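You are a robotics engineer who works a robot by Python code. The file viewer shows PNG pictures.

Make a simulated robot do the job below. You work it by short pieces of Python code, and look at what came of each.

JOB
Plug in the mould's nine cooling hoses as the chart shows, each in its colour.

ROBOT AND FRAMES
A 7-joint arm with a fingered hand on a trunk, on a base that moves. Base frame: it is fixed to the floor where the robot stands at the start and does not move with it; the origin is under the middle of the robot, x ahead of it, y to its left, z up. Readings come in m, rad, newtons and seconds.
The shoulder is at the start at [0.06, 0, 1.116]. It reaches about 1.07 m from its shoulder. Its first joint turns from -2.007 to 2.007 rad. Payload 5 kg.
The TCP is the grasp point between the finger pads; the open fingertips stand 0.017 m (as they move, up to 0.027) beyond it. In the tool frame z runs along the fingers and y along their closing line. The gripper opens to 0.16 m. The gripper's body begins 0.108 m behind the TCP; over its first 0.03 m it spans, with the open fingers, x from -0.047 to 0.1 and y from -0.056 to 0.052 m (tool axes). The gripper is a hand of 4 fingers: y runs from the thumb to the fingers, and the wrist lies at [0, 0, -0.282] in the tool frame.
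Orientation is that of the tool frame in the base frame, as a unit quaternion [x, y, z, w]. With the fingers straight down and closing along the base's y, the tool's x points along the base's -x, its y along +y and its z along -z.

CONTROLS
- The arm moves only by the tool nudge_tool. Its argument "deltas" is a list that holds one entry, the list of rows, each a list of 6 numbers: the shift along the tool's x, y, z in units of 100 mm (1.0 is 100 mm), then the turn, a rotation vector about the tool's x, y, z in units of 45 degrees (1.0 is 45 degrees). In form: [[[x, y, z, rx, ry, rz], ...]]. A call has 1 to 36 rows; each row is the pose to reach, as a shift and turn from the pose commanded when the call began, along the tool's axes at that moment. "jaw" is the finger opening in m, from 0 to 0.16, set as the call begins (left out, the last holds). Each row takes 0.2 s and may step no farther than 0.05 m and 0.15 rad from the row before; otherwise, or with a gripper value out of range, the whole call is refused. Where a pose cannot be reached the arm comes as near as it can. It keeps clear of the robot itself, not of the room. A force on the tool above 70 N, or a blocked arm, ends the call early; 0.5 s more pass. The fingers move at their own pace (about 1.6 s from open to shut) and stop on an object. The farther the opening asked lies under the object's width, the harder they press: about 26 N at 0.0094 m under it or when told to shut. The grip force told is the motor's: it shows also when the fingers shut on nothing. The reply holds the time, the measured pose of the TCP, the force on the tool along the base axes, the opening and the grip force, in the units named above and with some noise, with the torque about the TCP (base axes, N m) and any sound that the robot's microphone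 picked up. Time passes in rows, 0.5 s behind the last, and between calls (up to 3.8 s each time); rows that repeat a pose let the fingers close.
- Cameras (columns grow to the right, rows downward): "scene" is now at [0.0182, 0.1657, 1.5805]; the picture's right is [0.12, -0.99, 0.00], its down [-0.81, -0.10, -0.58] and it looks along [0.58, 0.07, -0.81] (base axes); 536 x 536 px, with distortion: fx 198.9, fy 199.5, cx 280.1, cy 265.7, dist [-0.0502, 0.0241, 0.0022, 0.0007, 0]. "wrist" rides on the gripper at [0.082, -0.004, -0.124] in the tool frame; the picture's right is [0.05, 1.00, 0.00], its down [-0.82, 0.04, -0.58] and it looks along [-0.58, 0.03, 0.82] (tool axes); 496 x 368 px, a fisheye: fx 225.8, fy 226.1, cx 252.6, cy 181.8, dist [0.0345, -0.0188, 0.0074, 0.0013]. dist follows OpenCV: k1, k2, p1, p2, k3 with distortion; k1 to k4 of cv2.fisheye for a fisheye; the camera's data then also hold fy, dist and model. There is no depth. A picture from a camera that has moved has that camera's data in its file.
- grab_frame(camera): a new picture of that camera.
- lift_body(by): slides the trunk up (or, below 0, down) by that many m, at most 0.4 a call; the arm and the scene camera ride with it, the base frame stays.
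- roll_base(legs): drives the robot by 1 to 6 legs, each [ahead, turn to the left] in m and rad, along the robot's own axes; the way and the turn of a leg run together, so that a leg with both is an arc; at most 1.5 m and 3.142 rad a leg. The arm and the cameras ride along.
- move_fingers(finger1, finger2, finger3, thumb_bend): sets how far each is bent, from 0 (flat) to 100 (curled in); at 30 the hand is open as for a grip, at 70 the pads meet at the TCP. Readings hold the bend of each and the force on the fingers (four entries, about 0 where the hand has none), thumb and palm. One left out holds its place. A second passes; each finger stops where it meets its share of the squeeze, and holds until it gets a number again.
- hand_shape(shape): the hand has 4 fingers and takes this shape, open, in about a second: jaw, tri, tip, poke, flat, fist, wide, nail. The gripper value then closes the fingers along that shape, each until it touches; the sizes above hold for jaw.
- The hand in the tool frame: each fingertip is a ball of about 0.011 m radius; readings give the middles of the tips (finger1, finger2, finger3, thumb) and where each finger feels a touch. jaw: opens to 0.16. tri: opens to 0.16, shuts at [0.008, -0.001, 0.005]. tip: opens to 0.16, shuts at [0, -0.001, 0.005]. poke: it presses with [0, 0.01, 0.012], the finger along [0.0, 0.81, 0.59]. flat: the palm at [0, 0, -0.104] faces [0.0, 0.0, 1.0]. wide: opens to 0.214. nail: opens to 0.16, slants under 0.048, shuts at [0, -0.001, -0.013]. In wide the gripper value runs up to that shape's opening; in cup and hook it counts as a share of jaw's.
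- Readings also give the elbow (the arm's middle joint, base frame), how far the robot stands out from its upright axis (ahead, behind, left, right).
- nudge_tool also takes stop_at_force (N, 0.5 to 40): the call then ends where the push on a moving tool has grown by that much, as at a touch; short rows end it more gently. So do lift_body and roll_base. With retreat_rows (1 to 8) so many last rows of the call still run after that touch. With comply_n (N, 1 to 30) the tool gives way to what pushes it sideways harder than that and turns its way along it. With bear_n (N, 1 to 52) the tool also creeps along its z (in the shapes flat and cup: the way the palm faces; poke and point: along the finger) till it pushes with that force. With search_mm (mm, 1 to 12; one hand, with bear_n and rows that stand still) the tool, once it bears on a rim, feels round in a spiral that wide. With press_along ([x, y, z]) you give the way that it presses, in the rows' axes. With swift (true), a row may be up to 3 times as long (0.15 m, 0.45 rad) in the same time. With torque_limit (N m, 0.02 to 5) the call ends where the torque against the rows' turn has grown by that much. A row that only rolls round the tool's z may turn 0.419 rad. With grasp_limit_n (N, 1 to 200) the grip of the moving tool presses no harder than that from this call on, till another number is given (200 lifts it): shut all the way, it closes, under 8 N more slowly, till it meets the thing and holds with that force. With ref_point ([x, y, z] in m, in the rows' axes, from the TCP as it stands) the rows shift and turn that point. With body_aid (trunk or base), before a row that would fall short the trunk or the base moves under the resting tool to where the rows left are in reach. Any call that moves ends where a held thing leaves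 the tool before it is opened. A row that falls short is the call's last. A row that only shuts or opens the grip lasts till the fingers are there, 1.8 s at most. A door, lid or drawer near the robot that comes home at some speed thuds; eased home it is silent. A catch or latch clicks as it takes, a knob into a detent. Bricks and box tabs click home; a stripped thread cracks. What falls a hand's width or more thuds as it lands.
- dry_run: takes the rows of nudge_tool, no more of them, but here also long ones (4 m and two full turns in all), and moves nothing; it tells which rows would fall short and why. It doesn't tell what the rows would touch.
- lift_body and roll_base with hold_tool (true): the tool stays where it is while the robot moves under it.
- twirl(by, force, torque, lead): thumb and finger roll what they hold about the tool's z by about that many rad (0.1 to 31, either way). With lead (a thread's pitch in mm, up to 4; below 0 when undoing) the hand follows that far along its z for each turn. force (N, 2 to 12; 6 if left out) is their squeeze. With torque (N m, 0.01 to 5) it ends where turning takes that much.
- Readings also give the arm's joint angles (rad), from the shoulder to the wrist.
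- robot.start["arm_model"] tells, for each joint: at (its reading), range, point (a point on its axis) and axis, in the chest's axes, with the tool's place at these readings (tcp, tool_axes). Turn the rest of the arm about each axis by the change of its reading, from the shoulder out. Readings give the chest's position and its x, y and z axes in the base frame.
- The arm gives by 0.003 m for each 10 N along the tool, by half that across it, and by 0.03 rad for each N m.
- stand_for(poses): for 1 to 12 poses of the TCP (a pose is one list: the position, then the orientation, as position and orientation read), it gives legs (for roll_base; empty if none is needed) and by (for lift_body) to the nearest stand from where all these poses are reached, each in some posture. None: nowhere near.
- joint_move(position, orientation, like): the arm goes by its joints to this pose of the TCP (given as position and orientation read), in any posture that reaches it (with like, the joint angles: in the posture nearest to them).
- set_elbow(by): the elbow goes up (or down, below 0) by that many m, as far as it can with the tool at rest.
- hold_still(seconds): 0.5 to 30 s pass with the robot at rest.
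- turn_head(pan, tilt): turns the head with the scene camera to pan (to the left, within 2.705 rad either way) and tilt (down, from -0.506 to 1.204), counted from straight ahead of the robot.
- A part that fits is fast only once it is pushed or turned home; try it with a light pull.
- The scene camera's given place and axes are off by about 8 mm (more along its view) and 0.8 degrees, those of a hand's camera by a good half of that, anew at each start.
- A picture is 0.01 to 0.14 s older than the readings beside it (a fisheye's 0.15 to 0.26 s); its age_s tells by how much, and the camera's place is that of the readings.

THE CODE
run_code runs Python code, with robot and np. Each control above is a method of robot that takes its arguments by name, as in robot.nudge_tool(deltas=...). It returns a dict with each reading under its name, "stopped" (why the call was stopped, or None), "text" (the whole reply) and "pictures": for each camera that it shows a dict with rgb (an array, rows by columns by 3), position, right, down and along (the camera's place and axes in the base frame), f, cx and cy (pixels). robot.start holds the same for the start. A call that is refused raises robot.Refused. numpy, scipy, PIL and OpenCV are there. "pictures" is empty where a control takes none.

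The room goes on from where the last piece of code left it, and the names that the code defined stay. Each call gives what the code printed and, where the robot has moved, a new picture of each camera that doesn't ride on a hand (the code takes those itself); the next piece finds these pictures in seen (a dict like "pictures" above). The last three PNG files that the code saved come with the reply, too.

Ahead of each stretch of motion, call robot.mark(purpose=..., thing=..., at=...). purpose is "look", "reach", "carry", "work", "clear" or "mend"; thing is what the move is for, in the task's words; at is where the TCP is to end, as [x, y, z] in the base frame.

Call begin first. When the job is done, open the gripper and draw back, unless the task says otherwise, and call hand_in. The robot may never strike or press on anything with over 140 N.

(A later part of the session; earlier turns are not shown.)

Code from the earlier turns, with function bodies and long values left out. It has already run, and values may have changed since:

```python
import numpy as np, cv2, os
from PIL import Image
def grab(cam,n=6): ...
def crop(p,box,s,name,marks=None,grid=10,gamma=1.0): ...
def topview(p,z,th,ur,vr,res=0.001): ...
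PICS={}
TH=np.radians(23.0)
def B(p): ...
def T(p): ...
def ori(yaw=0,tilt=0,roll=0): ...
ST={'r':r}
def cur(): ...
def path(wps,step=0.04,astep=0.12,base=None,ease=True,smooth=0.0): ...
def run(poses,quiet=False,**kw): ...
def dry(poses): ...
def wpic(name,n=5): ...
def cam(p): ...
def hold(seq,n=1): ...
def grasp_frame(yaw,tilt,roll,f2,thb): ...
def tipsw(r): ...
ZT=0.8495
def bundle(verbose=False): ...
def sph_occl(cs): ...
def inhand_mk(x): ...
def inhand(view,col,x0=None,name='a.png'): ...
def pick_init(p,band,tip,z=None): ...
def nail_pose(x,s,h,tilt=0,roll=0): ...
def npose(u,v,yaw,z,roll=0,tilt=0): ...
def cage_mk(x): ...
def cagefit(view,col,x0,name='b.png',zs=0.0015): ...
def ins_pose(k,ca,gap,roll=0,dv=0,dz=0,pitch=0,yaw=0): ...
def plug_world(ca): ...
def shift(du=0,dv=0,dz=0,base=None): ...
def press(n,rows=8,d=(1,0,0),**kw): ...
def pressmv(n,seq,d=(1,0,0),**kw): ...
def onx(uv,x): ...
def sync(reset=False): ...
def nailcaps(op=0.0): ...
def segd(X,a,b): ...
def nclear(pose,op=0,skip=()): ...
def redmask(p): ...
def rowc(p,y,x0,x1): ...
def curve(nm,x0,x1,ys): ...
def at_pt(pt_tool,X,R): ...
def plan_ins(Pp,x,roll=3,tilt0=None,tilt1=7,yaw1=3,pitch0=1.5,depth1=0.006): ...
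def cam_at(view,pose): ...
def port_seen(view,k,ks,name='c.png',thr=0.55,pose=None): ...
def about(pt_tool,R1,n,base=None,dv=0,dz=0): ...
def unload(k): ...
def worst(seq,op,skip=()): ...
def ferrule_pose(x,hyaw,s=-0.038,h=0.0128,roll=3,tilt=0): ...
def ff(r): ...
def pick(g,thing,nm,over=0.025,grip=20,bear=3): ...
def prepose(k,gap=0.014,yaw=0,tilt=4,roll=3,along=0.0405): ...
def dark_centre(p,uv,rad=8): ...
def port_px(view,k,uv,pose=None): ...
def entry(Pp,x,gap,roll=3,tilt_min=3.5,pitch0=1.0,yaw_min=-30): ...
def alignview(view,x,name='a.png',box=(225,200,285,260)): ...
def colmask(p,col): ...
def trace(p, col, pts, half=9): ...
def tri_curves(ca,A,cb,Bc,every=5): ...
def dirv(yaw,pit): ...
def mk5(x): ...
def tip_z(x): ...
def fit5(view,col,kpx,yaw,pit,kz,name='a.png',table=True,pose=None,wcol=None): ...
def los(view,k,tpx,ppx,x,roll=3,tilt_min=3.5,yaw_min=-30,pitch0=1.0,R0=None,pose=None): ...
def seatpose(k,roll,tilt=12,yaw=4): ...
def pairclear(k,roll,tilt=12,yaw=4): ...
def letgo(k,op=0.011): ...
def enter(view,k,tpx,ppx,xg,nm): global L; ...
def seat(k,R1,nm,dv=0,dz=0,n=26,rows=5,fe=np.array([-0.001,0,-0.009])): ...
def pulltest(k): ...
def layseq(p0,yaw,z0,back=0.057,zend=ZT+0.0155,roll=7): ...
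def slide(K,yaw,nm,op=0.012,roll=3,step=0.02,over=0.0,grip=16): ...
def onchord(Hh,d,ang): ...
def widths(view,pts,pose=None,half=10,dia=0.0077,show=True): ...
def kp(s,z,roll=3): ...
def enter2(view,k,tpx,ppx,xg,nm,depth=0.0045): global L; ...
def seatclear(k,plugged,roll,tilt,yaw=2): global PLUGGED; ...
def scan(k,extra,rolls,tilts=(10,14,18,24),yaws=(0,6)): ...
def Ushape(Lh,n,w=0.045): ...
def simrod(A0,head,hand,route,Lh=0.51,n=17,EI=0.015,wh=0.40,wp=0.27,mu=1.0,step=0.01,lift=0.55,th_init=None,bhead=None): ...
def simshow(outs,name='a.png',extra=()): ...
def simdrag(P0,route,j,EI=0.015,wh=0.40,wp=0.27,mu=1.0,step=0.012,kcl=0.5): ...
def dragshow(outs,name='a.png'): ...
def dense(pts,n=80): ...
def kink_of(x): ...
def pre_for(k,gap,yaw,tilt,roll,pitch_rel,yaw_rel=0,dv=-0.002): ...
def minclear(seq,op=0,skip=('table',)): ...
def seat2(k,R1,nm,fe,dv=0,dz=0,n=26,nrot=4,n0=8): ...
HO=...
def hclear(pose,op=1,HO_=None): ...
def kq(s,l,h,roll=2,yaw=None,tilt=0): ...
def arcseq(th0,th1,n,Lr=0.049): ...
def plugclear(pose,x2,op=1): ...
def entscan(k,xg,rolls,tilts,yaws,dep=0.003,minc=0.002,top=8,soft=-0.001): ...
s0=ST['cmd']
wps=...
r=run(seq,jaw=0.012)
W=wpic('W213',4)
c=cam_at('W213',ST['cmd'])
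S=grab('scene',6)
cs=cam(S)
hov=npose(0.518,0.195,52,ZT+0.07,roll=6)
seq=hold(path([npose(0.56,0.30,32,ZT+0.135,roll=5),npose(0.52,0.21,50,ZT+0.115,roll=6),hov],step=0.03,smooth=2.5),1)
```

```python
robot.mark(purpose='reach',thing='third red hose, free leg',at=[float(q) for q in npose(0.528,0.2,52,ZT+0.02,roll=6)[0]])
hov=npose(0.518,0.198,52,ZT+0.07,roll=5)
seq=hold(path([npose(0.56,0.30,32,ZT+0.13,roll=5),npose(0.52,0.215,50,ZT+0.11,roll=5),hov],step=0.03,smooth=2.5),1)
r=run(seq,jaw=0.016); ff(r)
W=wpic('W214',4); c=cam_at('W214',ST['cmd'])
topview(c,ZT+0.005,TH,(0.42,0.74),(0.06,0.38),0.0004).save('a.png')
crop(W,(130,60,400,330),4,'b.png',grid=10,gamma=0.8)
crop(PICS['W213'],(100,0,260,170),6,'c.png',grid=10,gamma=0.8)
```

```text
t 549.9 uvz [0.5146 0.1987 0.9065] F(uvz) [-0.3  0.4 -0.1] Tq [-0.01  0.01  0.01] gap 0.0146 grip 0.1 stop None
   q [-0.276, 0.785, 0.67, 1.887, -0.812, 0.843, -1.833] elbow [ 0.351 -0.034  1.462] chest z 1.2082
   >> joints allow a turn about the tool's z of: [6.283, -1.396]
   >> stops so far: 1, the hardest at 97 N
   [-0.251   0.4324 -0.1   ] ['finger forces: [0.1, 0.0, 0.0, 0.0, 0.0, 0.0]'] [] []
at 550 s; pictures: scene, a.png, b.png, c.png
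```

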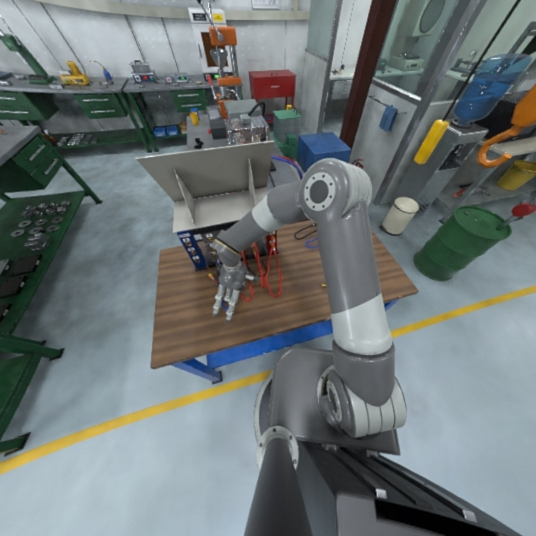

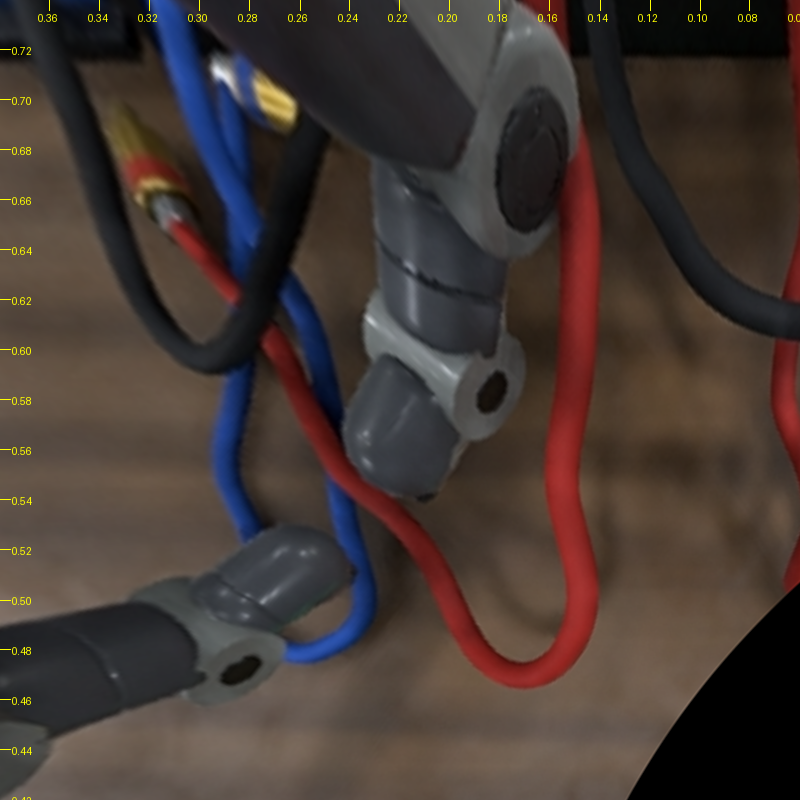

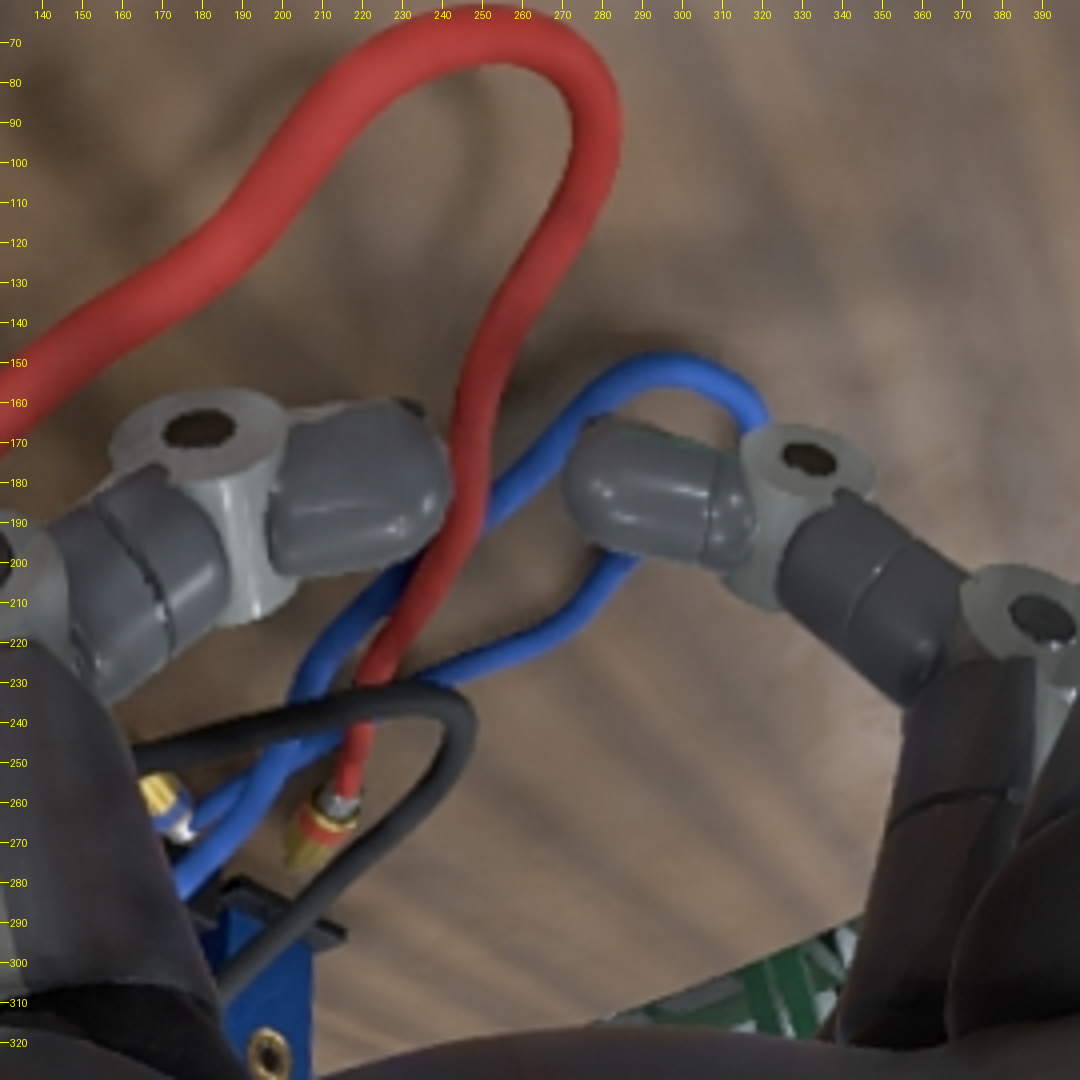

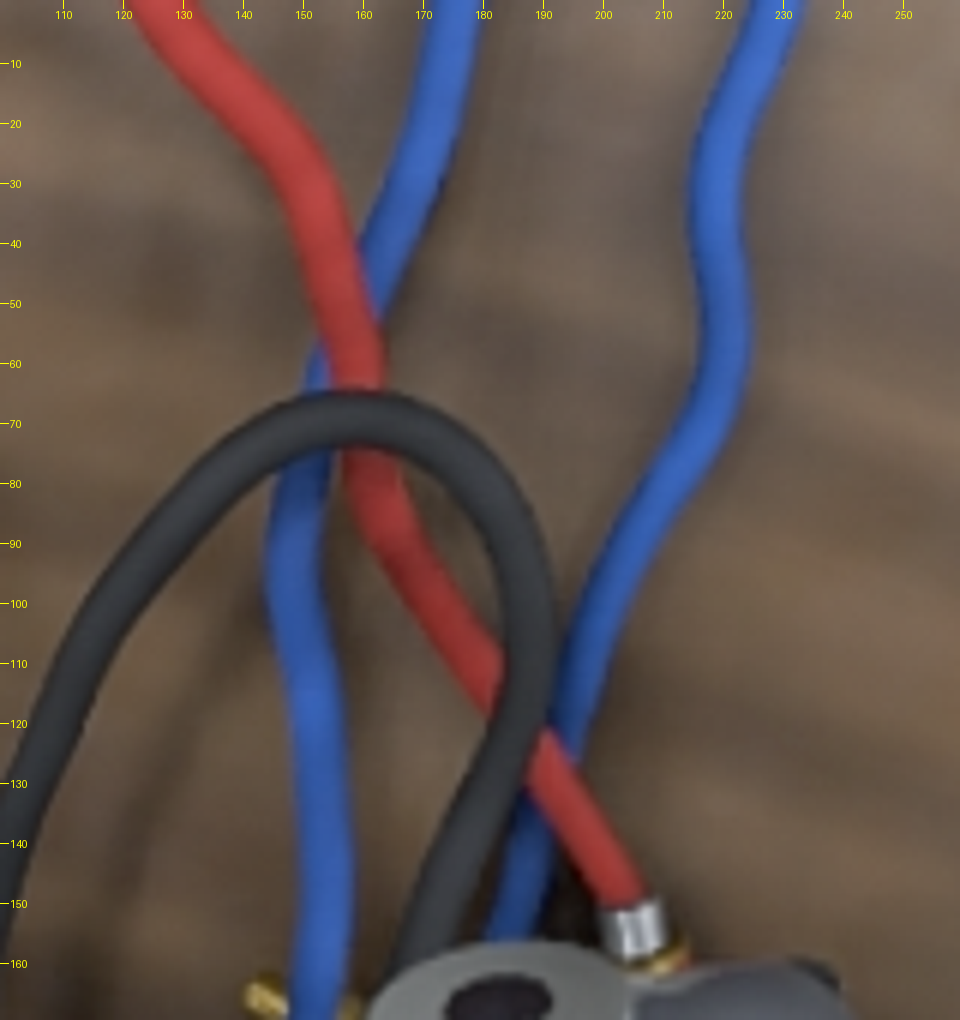

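```python
ca=cam_at('W214',PICS['W214']['tool']); cb=cam_at('W213',PICS['W213']['tool'])
redA=dense([(130,165),(160,144),(186,123),(205,95),(225,77),(252,67.5),(272,74),(279,93),(272,112),(259,133),(250,155),(247,180),(243,196),(232,212),(223,228),(217,250),(216,256)],120)
redB=dense([(126,0),(138,13),(149,26),(154,42),(158,58),(160,76),(164,88),(172,103),(182,117),(192,128),(204,149)],200)
for a,X in tri_curves(ca,redA[55:],cb,redB,every=5): print('wrist pair',a.round(0),X.round(3))
redS=dense([(241,250),(244,265),(249,278),(250,287),(251.5,293),(249.5,298.5),(246,300),(242,297),(238,293),(231,290),(227,286),(222,283),(216,280),(212.5,278)],300)
for a,X in tri_curves(ca,redA[30:],cs,redS[115:],every=6): print('scene pair',a.round(0),X.round(3))
blkA=dense([(165,250),(190,244),(215,236),(232,233.5),(242,237),(243.5,245),(238,257),(222,272),(200,292),(186,305)],100)
blkB=dense([(100,145),(108,115),(120,95),(138,77),(158,69),(176,76),(186,94),(187,115),(179,135),(169,155)],200)
for a,X in tri_curves(ca,blkA,cb,blkB,every=8): print('black',a.round(0),X.round(3))
```

```text
wrist pair [248. 171.] [0.522 0.202 0.897]
wrist pair [246. 187.] [0.535 0.219 0.887]
wrist pair [240. 201.] [0.549 0.229 0.885]
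wrist pair [230. 214.] [0.566 0.238 0.882]
wrist pair [223. 228.] [0.582 0.246 0.884]
wrist pair [218. 243.] [0.605 0.266 0.879]
scene pair [200. 102.] [0.562 0.168 0.725]
scene pair [212.  87.] [0.509 0.145 0.87 ]
scene pair [277.  83.] [0.474 0.144 0.964]
scene pair [277. 102.] [0.478 0.174 0.893]
scene pair [268. 119.] [0.482 0.145 0.982]
scene pair [258. 135.] [0.502 0.189 0.885]
scene pair [251. 152.] [0.513 0.195 0.889]
scene pair [248. 171.] [0.522 0.203 0.894]
scene pair [245. 190.] [0.536 0.219 0.89 ]
scene pair [236. 207.] [0.556 0.234 0.882]
scene pair [226. 223.] [0.578 0.245 0.88 ]
scene pair [219. 240.] [0.607 0.269 0.872]
black [165. 250.] [0.618 0.212 0.914]
black [179. 247.] [0.605 0.216 0.914]
black [192. 243.] [0.594 0.221 0.912]
black [205. 239.] [0.584 0.226 0.909]
black [218. 235.] [0.612 0.273 0.858]
black [232. 234.] [0.568 0.243 0.901]
black [240. 254.] [0.581 0.271 0.9  ]
black [231. 264.] [0.569 0.241 0.933]
black [220. 273.] [0.61  0.275 0.909]
black [210. 283.] [0.622 0.273 0.917]
black [200. 292.] [0.592 0.232 0.953]
black [190. 301.] [0.602 0.232 0.958]
at 550 s; pictures: none, as the robot has not moved
```

```python
g=at_pt(np.array([0,-0.0014,-0.0055]),np.array([0.529,0.2115,0.891]),ori(50,-3,5)); print(T(g[0]),hclear(g,1))
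r=run(hold(path([shift(-0.002,-0.001,0.012,base=g),g],step=0.012),1),stop_at_force=5); ff(r)
W=wpic('W215',3); crop(W,(190,100,320,260),6,'a.png',grid=10,gamma=0.7)
```

```text
[0.5274 0.2125 0.8857] {'h7': (0.0091, 'th2'), 'h105': (0.0305, 'th0'), 'h118': (0.0388, 'th2')}
t 551.5 uvz [0.5282 0.2108 0.8863] F(uvz) [-0.1  0.6 -0.1] Tq [-0.01 -0.02 -0.01] gap 0.0146 grip 0.1 stop None
   q [-0.351, 0.859, 0.627, 1.787, -0.833, 0.909, -1.808] elbow [ 0.371 -0.018  1.438] chest z 1.2082
   >> joints allow a turn about the tool's z of: [6.283, -1.396]
   >> stops so far: 1, the hardest at 97 N
   [-0.0808  0.5775 -0.1   ] ['finger forces: [0.0, 0.0, 0.0, 0.0, 0.1, 0.0]'] [] []
at 552 s; pictures: scene, a.png
```

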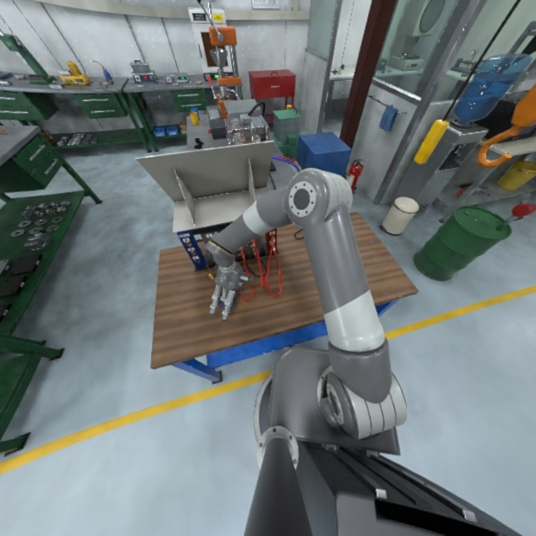

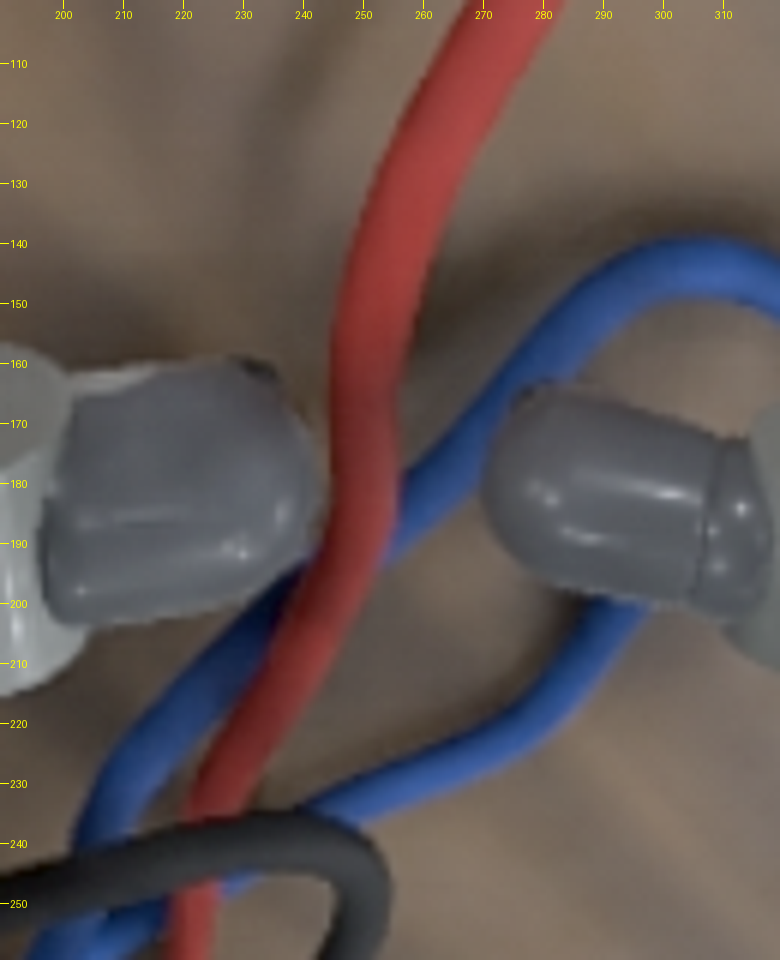

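```python
p,R=ST['cmd']; g=(p+R@np.array([0,-0.0015,0.001]),R)
r=run([g,g],jaw=0,grasp_limit_n=12); ff(r); print(r['bend'],r['fingertips'])
W=wpic('W216',3); crop(W,(190,100,320,260),6,'a.png',grid=10,gamma=0.7)
```

```text
t 552.4 uvz [0.5298 0.2091 0.8853] F(uvz) [ 0.1 -0.4  0.9] Tq [ 0.02 -0.02  0.01] gap 0.0 grip 0.1 stop None
   q [-0.351, 0.862, 0.625, 1.785, -0.834, 0.908, -1.81] elbow [ 0.371 -0.017  1.436] chest z 1.2082
   >> joints allow a turn about the tool's z of: [6.283, -1.396]
   >> stops so far: 1, the hardest at 97 N
   [ 0.0669 -0.3543  0.9   ] ['finger forces: [0.1, 0.0, 0.1, 0.0, 0.1, 0.0]'] [] []
[2.0, 74.0, 3.0, 62.0] [[0.0304, 0.1246, -0.014], [0.0006, 0.01, -0.0112], [-0.0298, 0.1218, -0.0121], [-0.0003, -0.0133, -0.0129]]
at 553 s; pictures: scene, a.png
```

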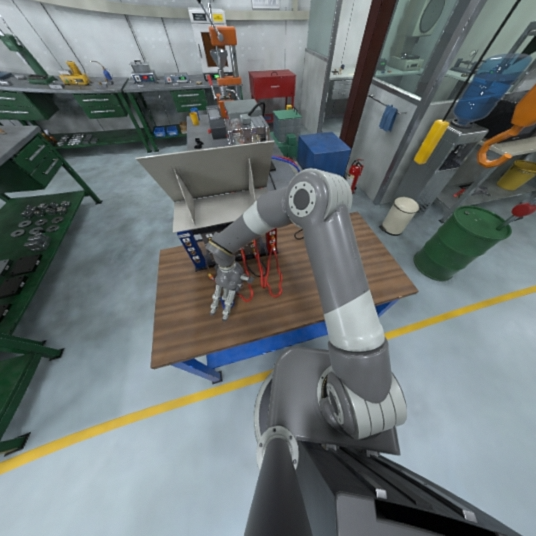

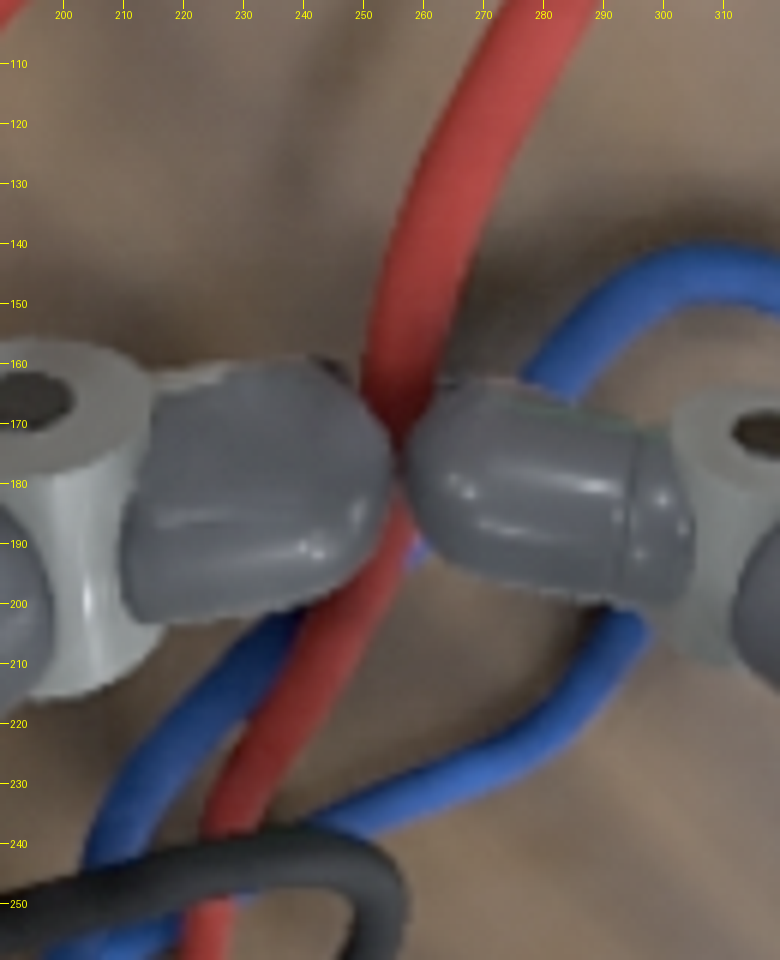

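```python
def cp(u,v,z,yaw,roll=5,tilt=0): return at_pt(np.array([0,-0.0014,-0.005]),np.array([u,v,z]),ori(yaw,tilt,roll))
wps=[cp(0.487,0.232,0.895,56),cp(0.468,0.31,0.893,70),cp(0.485,0.375,0.878,68)]
seq=hold(path(wps,step=0.022,smooth=2.5),1); print([list(hclear(s,0,{'105':HO['105']}).items())[0][1][0] for s in seq])
robot.mark(purpose='carry',thing='third red hose, free end to open table',at=[float(q) for q in wps[-1][0]])
r=run(seq); ff(r); print(r['bend'])
W=wpic('W217',3); c=cam_at('W217',ST['cmd'])
topview(c,ZT+0.007,TH,(0.36,0.76),(0.14,0.58),0.0005).save('a.png')
Image.fromarray(W['rgb']).resize((992,736),Image.LANCZOS).save('b.png')
```

```text
[0.0315, 0.0331, 0.0367, 0.0324, 0.024, 0.0252, 0.033, 0.039, 0.0483, 0.0602, 0.0652, 0.0652]
t 555.4 uvz [0.487  0.3724 0.8741] F(uvz) [ 7.3 -6.7  2.6] Tq [0.   0.03 0.18] gap 0.0 grip 12.0 stop None
   q [-0.637, 0.983, 0.67, 1.606, -0.913, 0.976, -1.873] elbow [0.378 0.077 1.399] chest z 1.2079
   >> joints allow a turn about the tool's z of: [6.283, -1.222]
   >> stops so far: 1, the hardest at 97 N
   [ 7.2713 -6.6715  2.6   ] ['finger forces: [0.1, 0.0, 0.0, 0.1, 0.0, 0.0]'] [] []
[27.0, 75.0, 27.0, 61.0]
at 555 s; pictures: scene, a.png, b.png
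```

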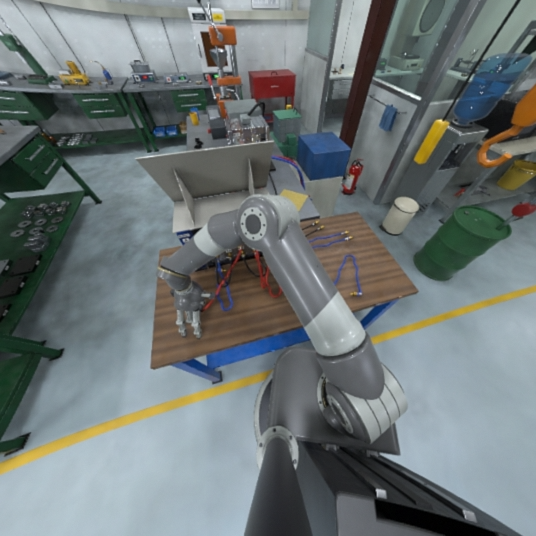

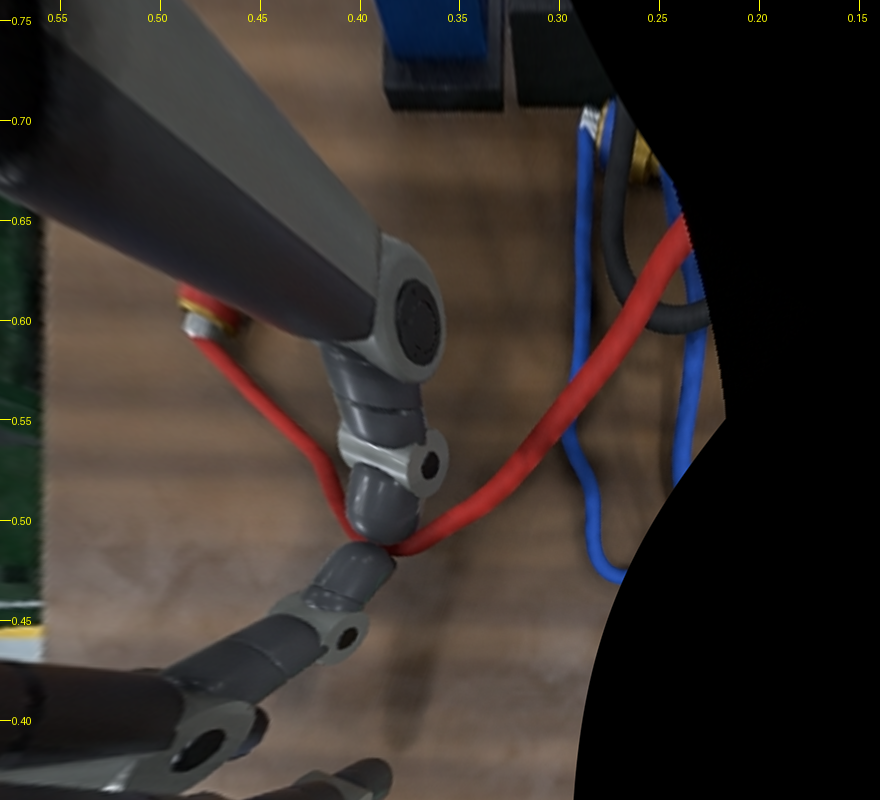

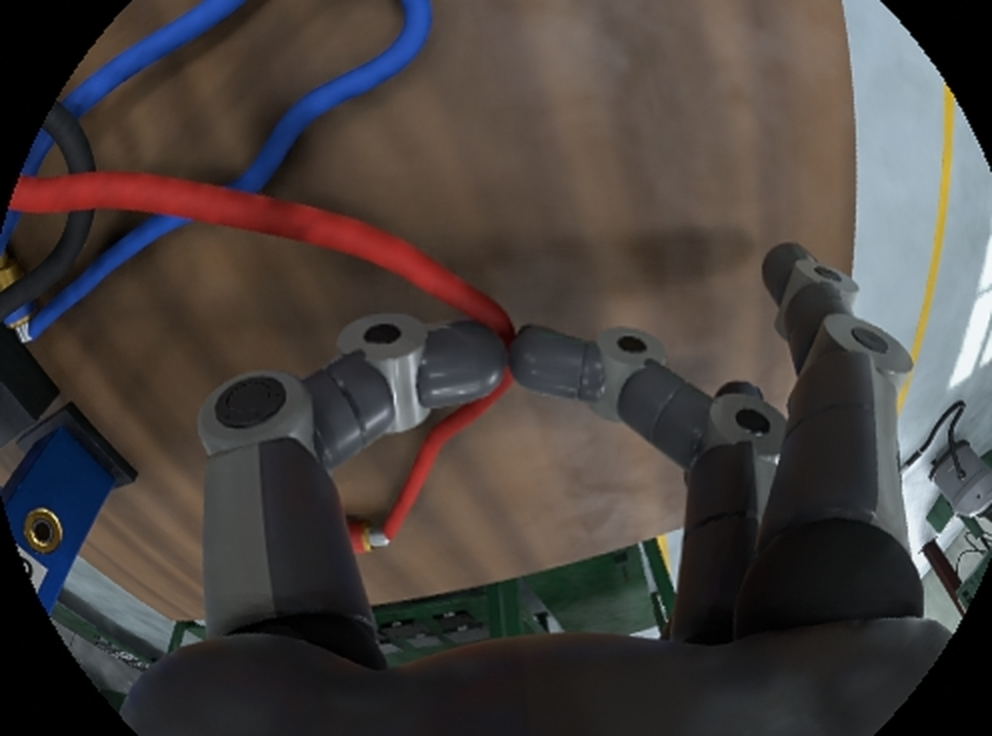

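```python
robot.mark(purpose='mend',thing='third red hose, slacken',at=[float(q) for q in cp(0.505,0.352,0.872,66)[0]])
r=run(hold(path([cp(0.505,0.352,0.874,62)],step=0.015),1)); ff(r)
W=wpic('W218',3); c=cam_at('W218',ST['cmd'])
topview(c,ZT+0.007,TH,(0.36,0.76),(0.14,0.58),0.0005).save('a.png')
Image.fromarray(W['rgb']).resize((992,736),Image.LANCZOS).save('b.png')
```

```text
t 556.6 uvz [0.5042 0.3513 0.8695] F(uvz) [ 1.7 -1.7  0.9] Tq [-0.    0.02  0.06] gap 0.0 grip 12.0 stop None
   q [-0.6, 0.981, 0.651, 1.611, -0.89, 0.953, -1.819] elbow [0.383 0.066 1.399] chest z 1.209
   >> joints allow a turn about the tool's z of: [6.283, -1.222]
   >> stops so far: 1, the hardest at 97 N
   [ 1.6735 -1.6881  0.9   ] ['finger forces: [0.0, 0.0, 0.0, 0.1, 0.0, 0.0]'] [] []
at 557 s; pictures: scene, a.png, b.png
```

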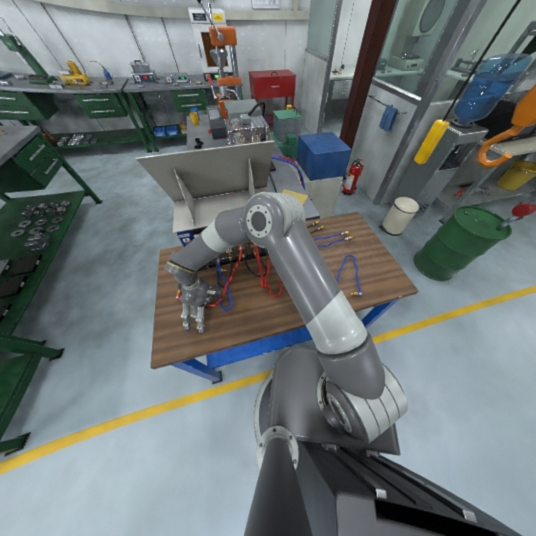

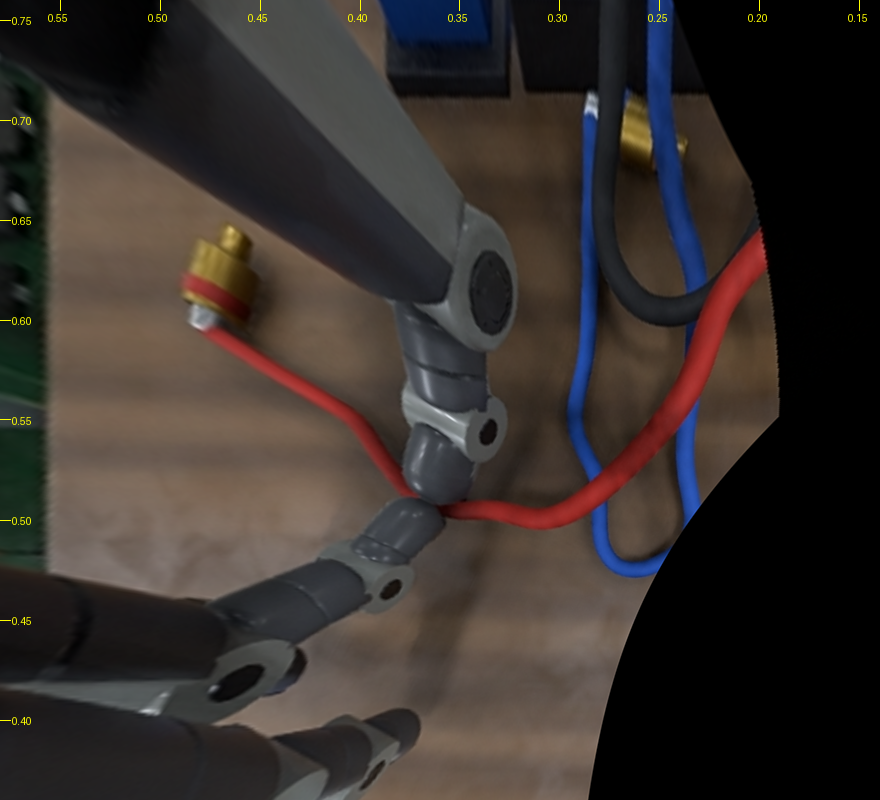

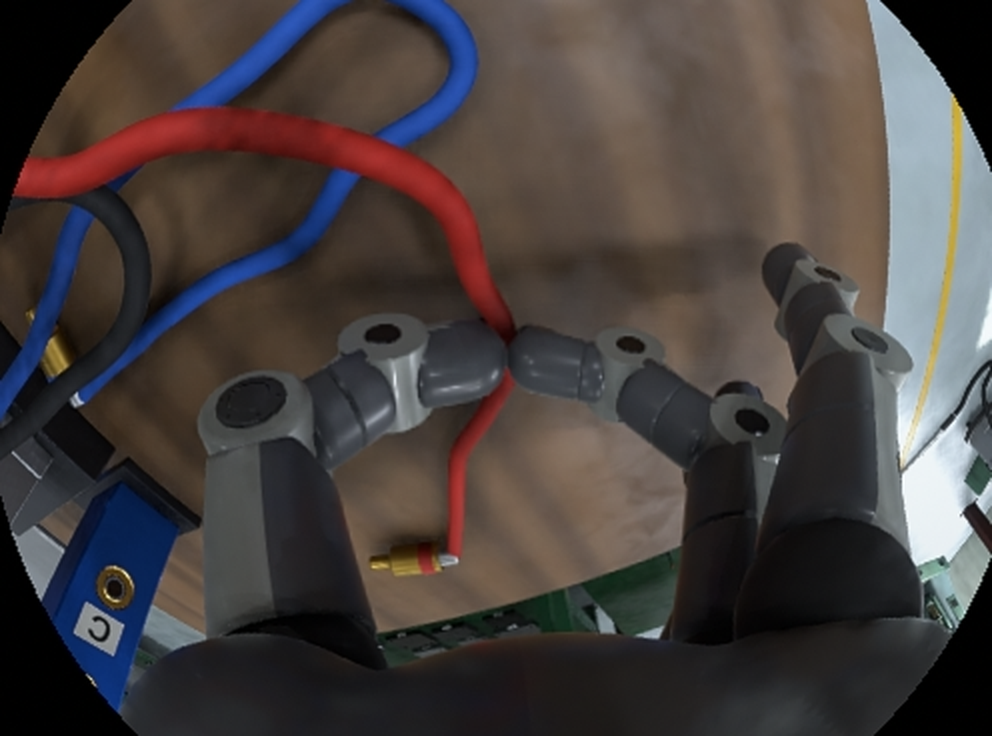

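```python
g=npose(0.527,0.336,84,ZT+0.0135,roll=6)
seq=path([npose(0.522,0.339,78,ZT+0.024,roll=6),g],step=0.012)
print(dry(seq+[npose(0.53,0.46,90,ZT+0.0135,roll=5)])['text'].split('\n')[0])
robot.mark(purpose='reach',thing='third red hose, run along it to the second plug',at=[float(q) for q in npose(0.55,0.45,80,ZT+0.0135,roll=5)[0]])
r=run(hold(seq,1),stop_at_force=6); ff(r)
W=wpic('W219',3); c=cam_at('W219',ST['cmd'])
topview(c,ZT+0.007,TH,(0.36,0.76),(0.14,0.58),0.0005).save('a.png')
Image.fromarray(W['rgb']).resize((992,736),Image.LANCZOS).save('b.png')
```

```text
every row is in reach
   (ended 0.0036 m, 0.011 rad off the last row)
t 559.0 uvz [0.523  0.3371 0.8535] F(uvz) [ 1.  -0.1  2.5] Tq [-0.01  0.08 -0.01] gap 0.0 grip 12.0 stop stopped in row 6: the force on the tool changed by as much as was asked; the commanded pose now lies on the row's line, as far along as the tool got
   q [-0.56, 1.059, 0.684, 1.529, -0.963, 1.044, -2.244] elbow [0.4   0.055 1.372] chest z 1.209
   >> touch: [-, -, [-0.03, 0.0939, 0.0146], -]
   >> joints allow a turn about the tool's z of: [6.283, -0.873]
   >> stops so far: 1, the hardest at 97 N
   >> stopped in row 6: the force on the tool changed by as much as was asked; the commanded pose now lies on the row's line, as far along as the tool got
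   [ 1.0377 -0.1146  2.5   ] ['finger forces: [0.3, 0.0, 0.5, 0.0, 0.0, 0.1]'] ['touch: [-, -, [-0.03, 0.0939, 0.0146], -]'] []
at 559 s; pictures: scene, a.png, b.png
```

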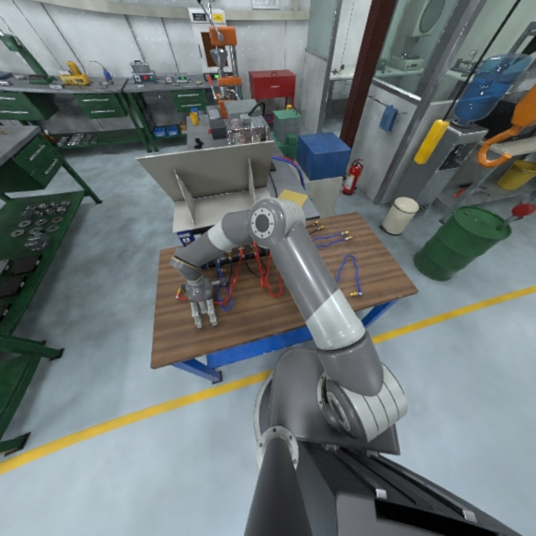

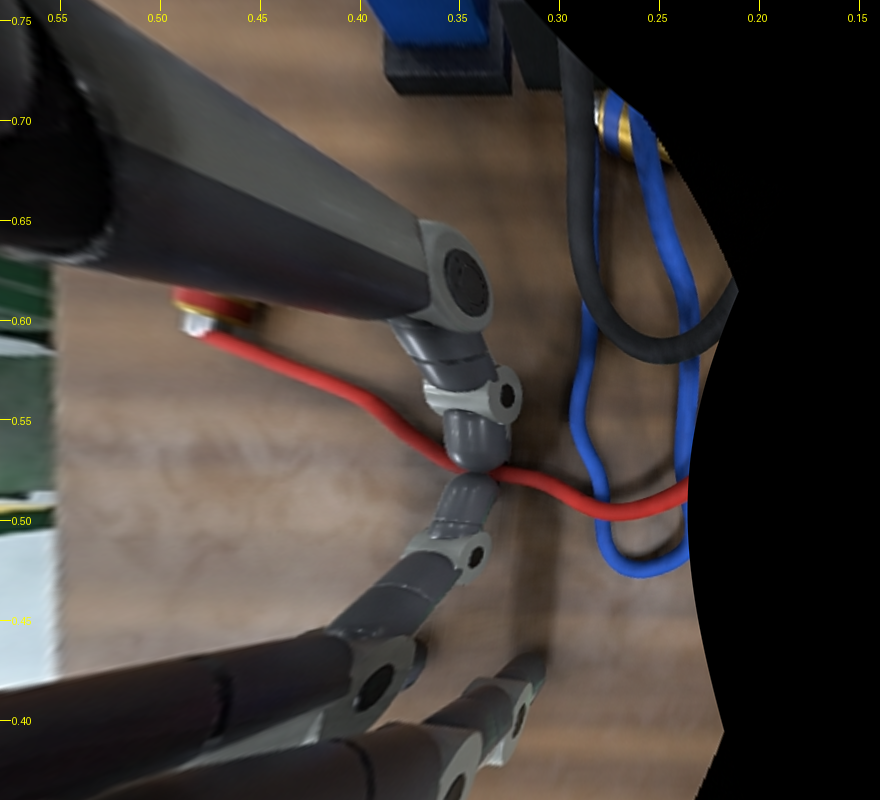

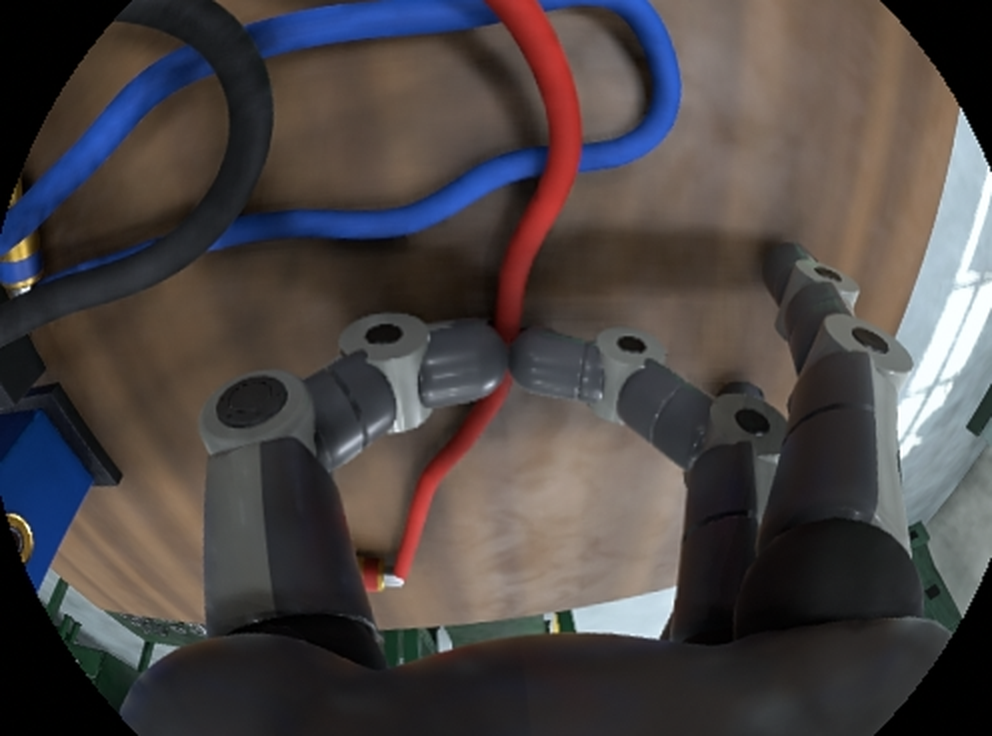

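```python
g0=ST['cmd']
g1=npose(0.524,0.339,82,ZT+0.0136,roll=5); g2=npose(0.532,0.385,80,ZT+0.0136,roll=5)
r=run([g0,g0,g1]+hold(path([g2],base=g1,step=0.014),1),jaw=0.004,stop_at_force=None) if False else run([g0,g0,g1]+hold(path([g2],base=g1,step=0.014),1),jaw=0.004); ff(r); print(r['bend'])
W=wpic('W220',3); c=cam_at('W220',ST['cmd'])
topview(c,ZT+0.007,TH,(0.36,0.76),(0.14,0.58),0.0005).save('a.png')
Image.fromarray(W['rgb']).resize((992,736),Image.LANCZOS).save('b.png')
```

```text
t 561.5 uvz [0.5311 0.3843 0.8504] F(uvz) [ 1.3 -1.4  1.9] Tq [0.02 0.   0.02] gap 0.0047 grip 0.0 stop None
   q [-0.672, 1.112, 0.66, 1.395, -0.965, 1.094, -2.183] elbow [0.396 0.096 1.352] chest z 1.209
   >> joints allow a turn about the tool's z of: [6.283, -0.873]
   >> stops so far: 1, the hardest at 97 N
   [ 1.2523 -1.4006  1.9   ] ['finger forces: [0.0, 0.0, 0.0, 0.0, 0.0, 0.1]'] [] []
[2.0, 74.0, 2.0, 85.0]
at 562 s; pictures: scene, a.png, b.png
```

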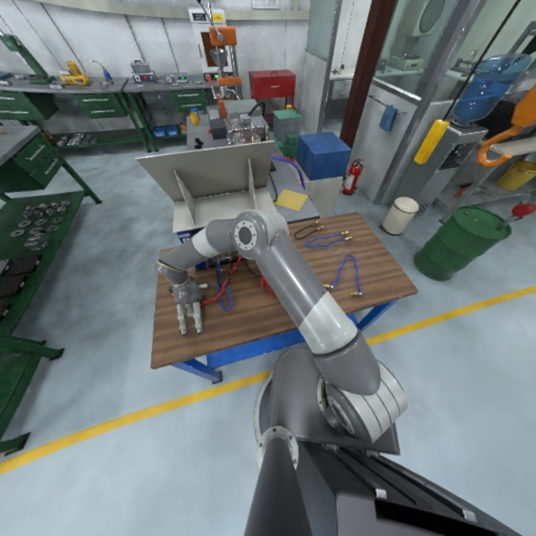

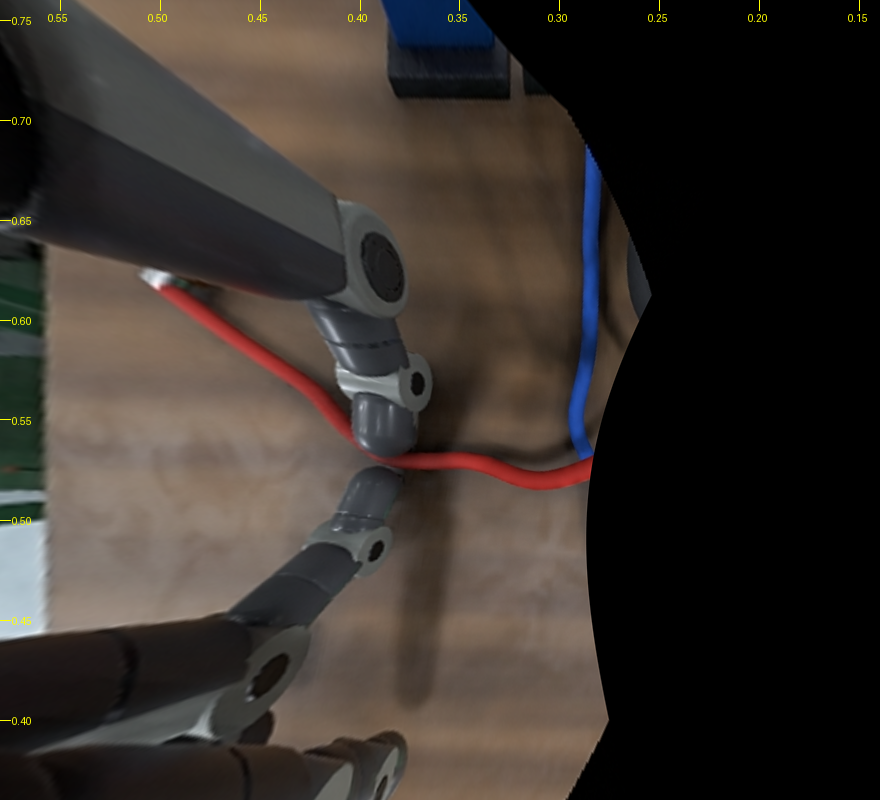

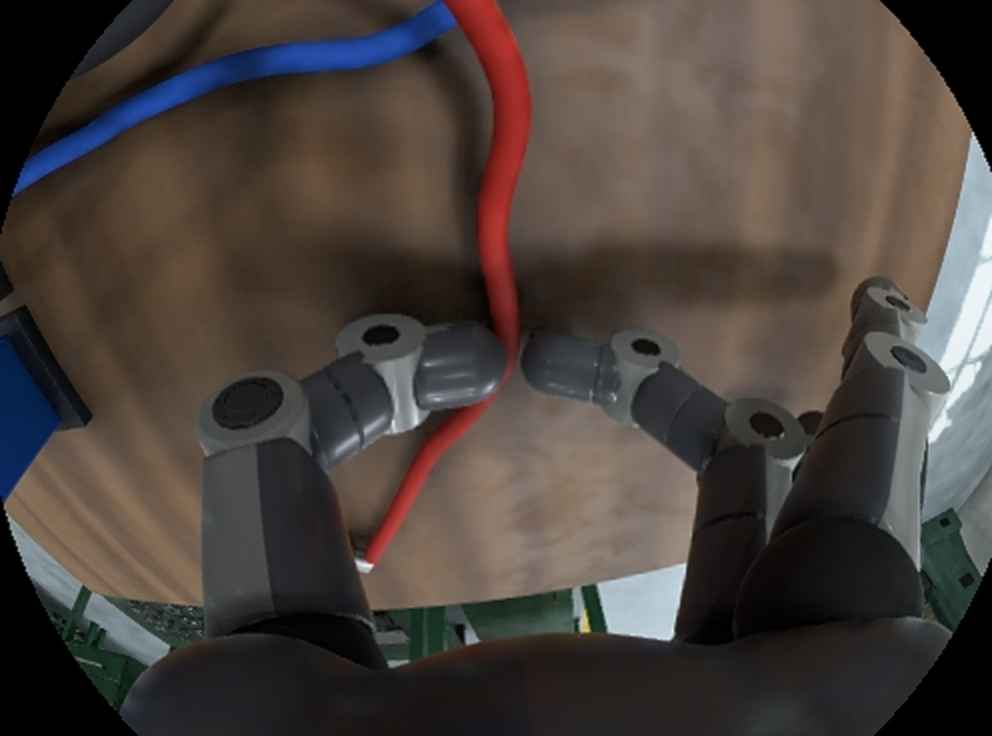

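```python
g=npose(0.482,0.443,86,ZT+0.0138,roll=4.5)
r=run(hold(path([g],step=0.012),0),stop_at_force=4); ff(r); print(r['bend'])
W=wpic('W221',3); c=cam_at('W221',ST['cmd'])
topview(c,ZT+0.007,TH,(0.36,0.76),(0.18,0.62),0.0005).save('a.png')
Image.fromarray(W['rgb']).resize((992,736),Image.LANCZOS).save('b.png')
```

```text
(ended 0.0445 m, 0.059 rad off the last row)
t 564.0 uvz [0.509  0.4098 0.8508] F(uvz) [ 2.2 -3.6  2. ] Tq [0.05 0.01 0.  ] gap 0.0044 grip 0.0 stop stopped in row 5: the force on the tool changed by as much as was asked; the commanded pose now lies on the row's line, as far along as the tool got
   q [-0.723, 1.107, 0.663, 1.403, -0.977, 1.084, -2.155] elbow [0.39  0.11  1.353] chest z 1.209
   >> joints allow a turn about the tool's z of: [6.283, -0.873]
   >> stops so far: 1, the hardest at 97 N
   >> stopped in row 5: the force on the tool changed by as much as was asked; the commanded pose now lies on the row's line, as far along as the tool got
   [ 2.1529 -3.6297  2.    ] ['finger forces: [0.0, 0.0, 0.0, 0.1, 0.1, 0.0]'] [] []
[2.0, 74.0, 1.0, 85.0]
at 564 s; pictures: scene, a.png, b.png
```

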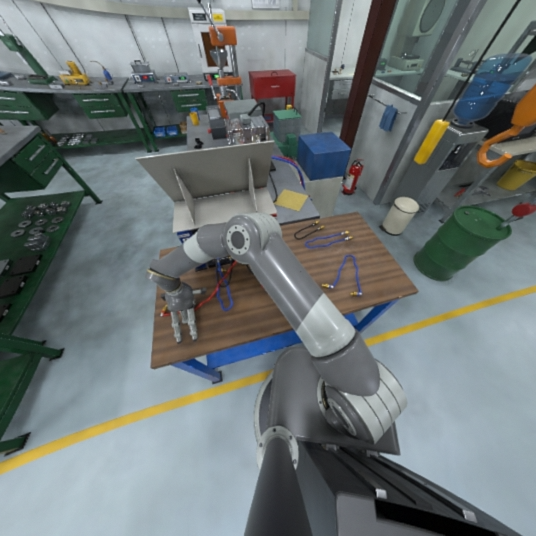

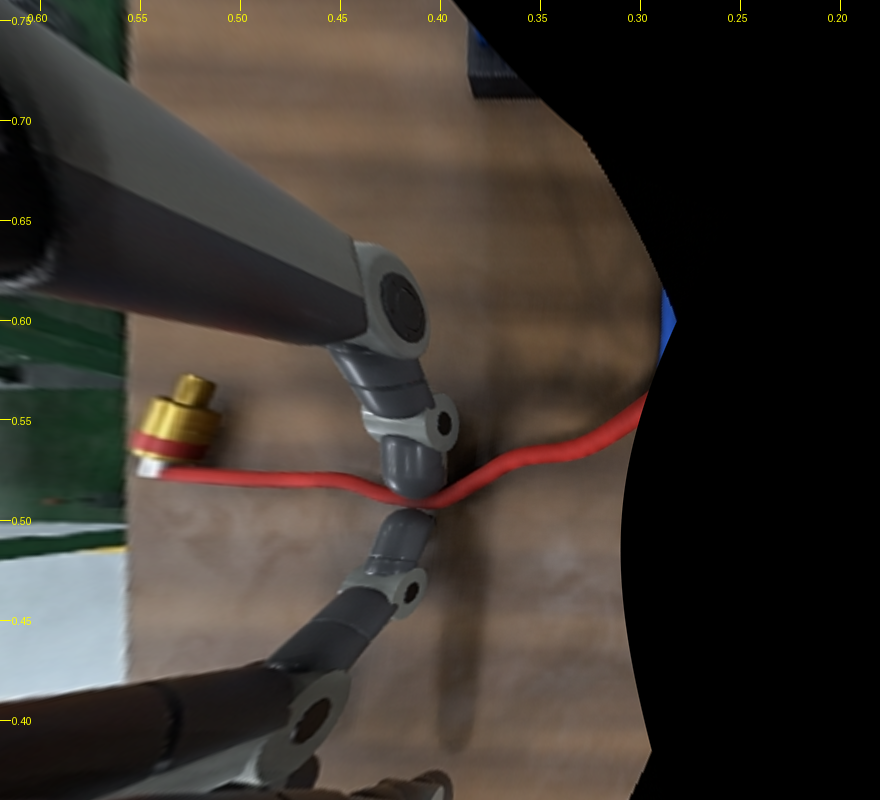

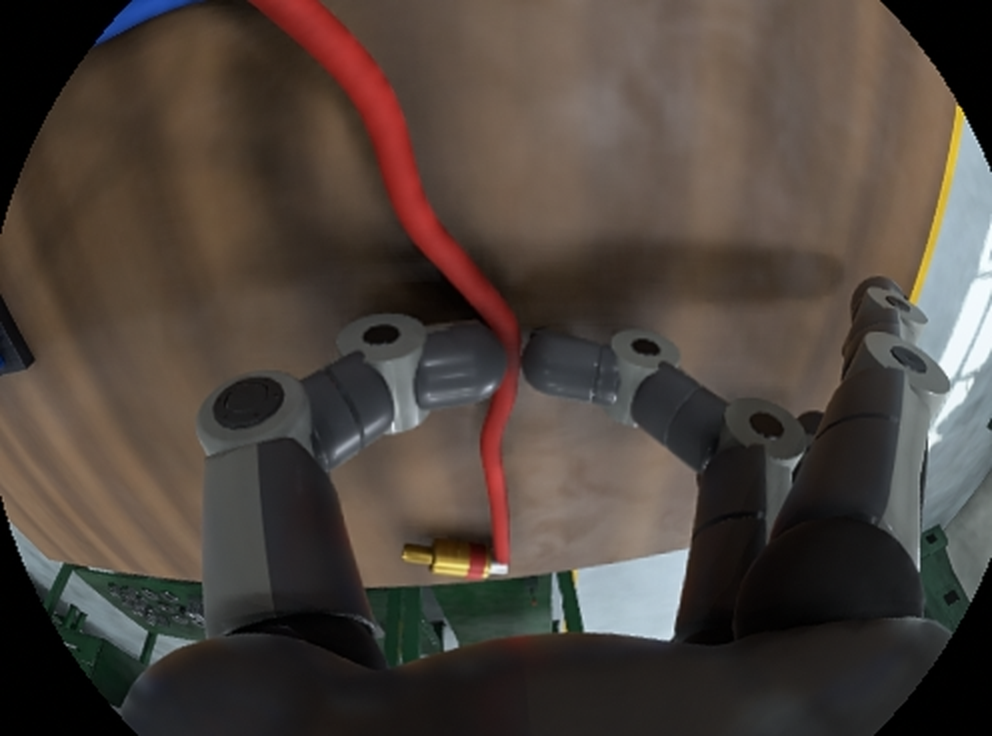

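```python
g0=cur(); ST['cmd']=g0
end=cp(0.492,0.268,0.876,88,roll=7)
robot.mark(purpose='carry',thing='third red hose, free plug trailed straight',at=[float(q) for q in end[0]])
seq=[g0]+hold(path([cp(0.511,0.395,0.862,86,roll=6),cp(0.505,0.33,0.872,88,roll=7),end],step=0.02,smooth=2),1)
print([list(hclear(s,0,{'105':HO['105']}).items())[0][1][0] for s in seq])
r=run([g0,g0],jaw=0,grasp_limit_n=12,quiet=True)
r=run(seq[1:]); ff(r); print(r['bend'])
W=wpic('W222',3); c=cam_at('W222',ST['cmd'])
topview(c,ZT+0.007,TH,(0.36,0.76),(0.14,0.58),0.0005).save('a.png')
Image.fromarray(W['rgb']).resize((992,736),Image.LANCZOS).save('b.png')
```

```text
[0.0674, 0.0627, 0.0557, 0.0536, 0.0524, 0.036, 0.0194, 0.0061, -0.0029, -0.0057, -0.0057]
t 567.8 uvz [0.4907 0.2699 0.8702] F(uvz) [-0.7 -0.2  0.7] Tq [-0.    0.02  0.02] gap 0.0 grip 12.6 stop None
   q [-0.419, 0.937, 0.709, 1.77, -0.948, 0.955, -2.304] elbow [0.383 0.007 1.412] chest z 1.209
   >> joints allow a turn about the tool's z of: [6.283, -0.698]
   >> stops so far: 1, the hardest at 97 N
   [-0.7477 -0.2258  0.7   ] ['finger forces: [0.0, 0.0, 0.1, 0.1, 0.0, 0.1]'] [] []
[27.0, 74.0, 27.0, 85.0]
at 568 s; pictures: scene, a.png, b.png
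```

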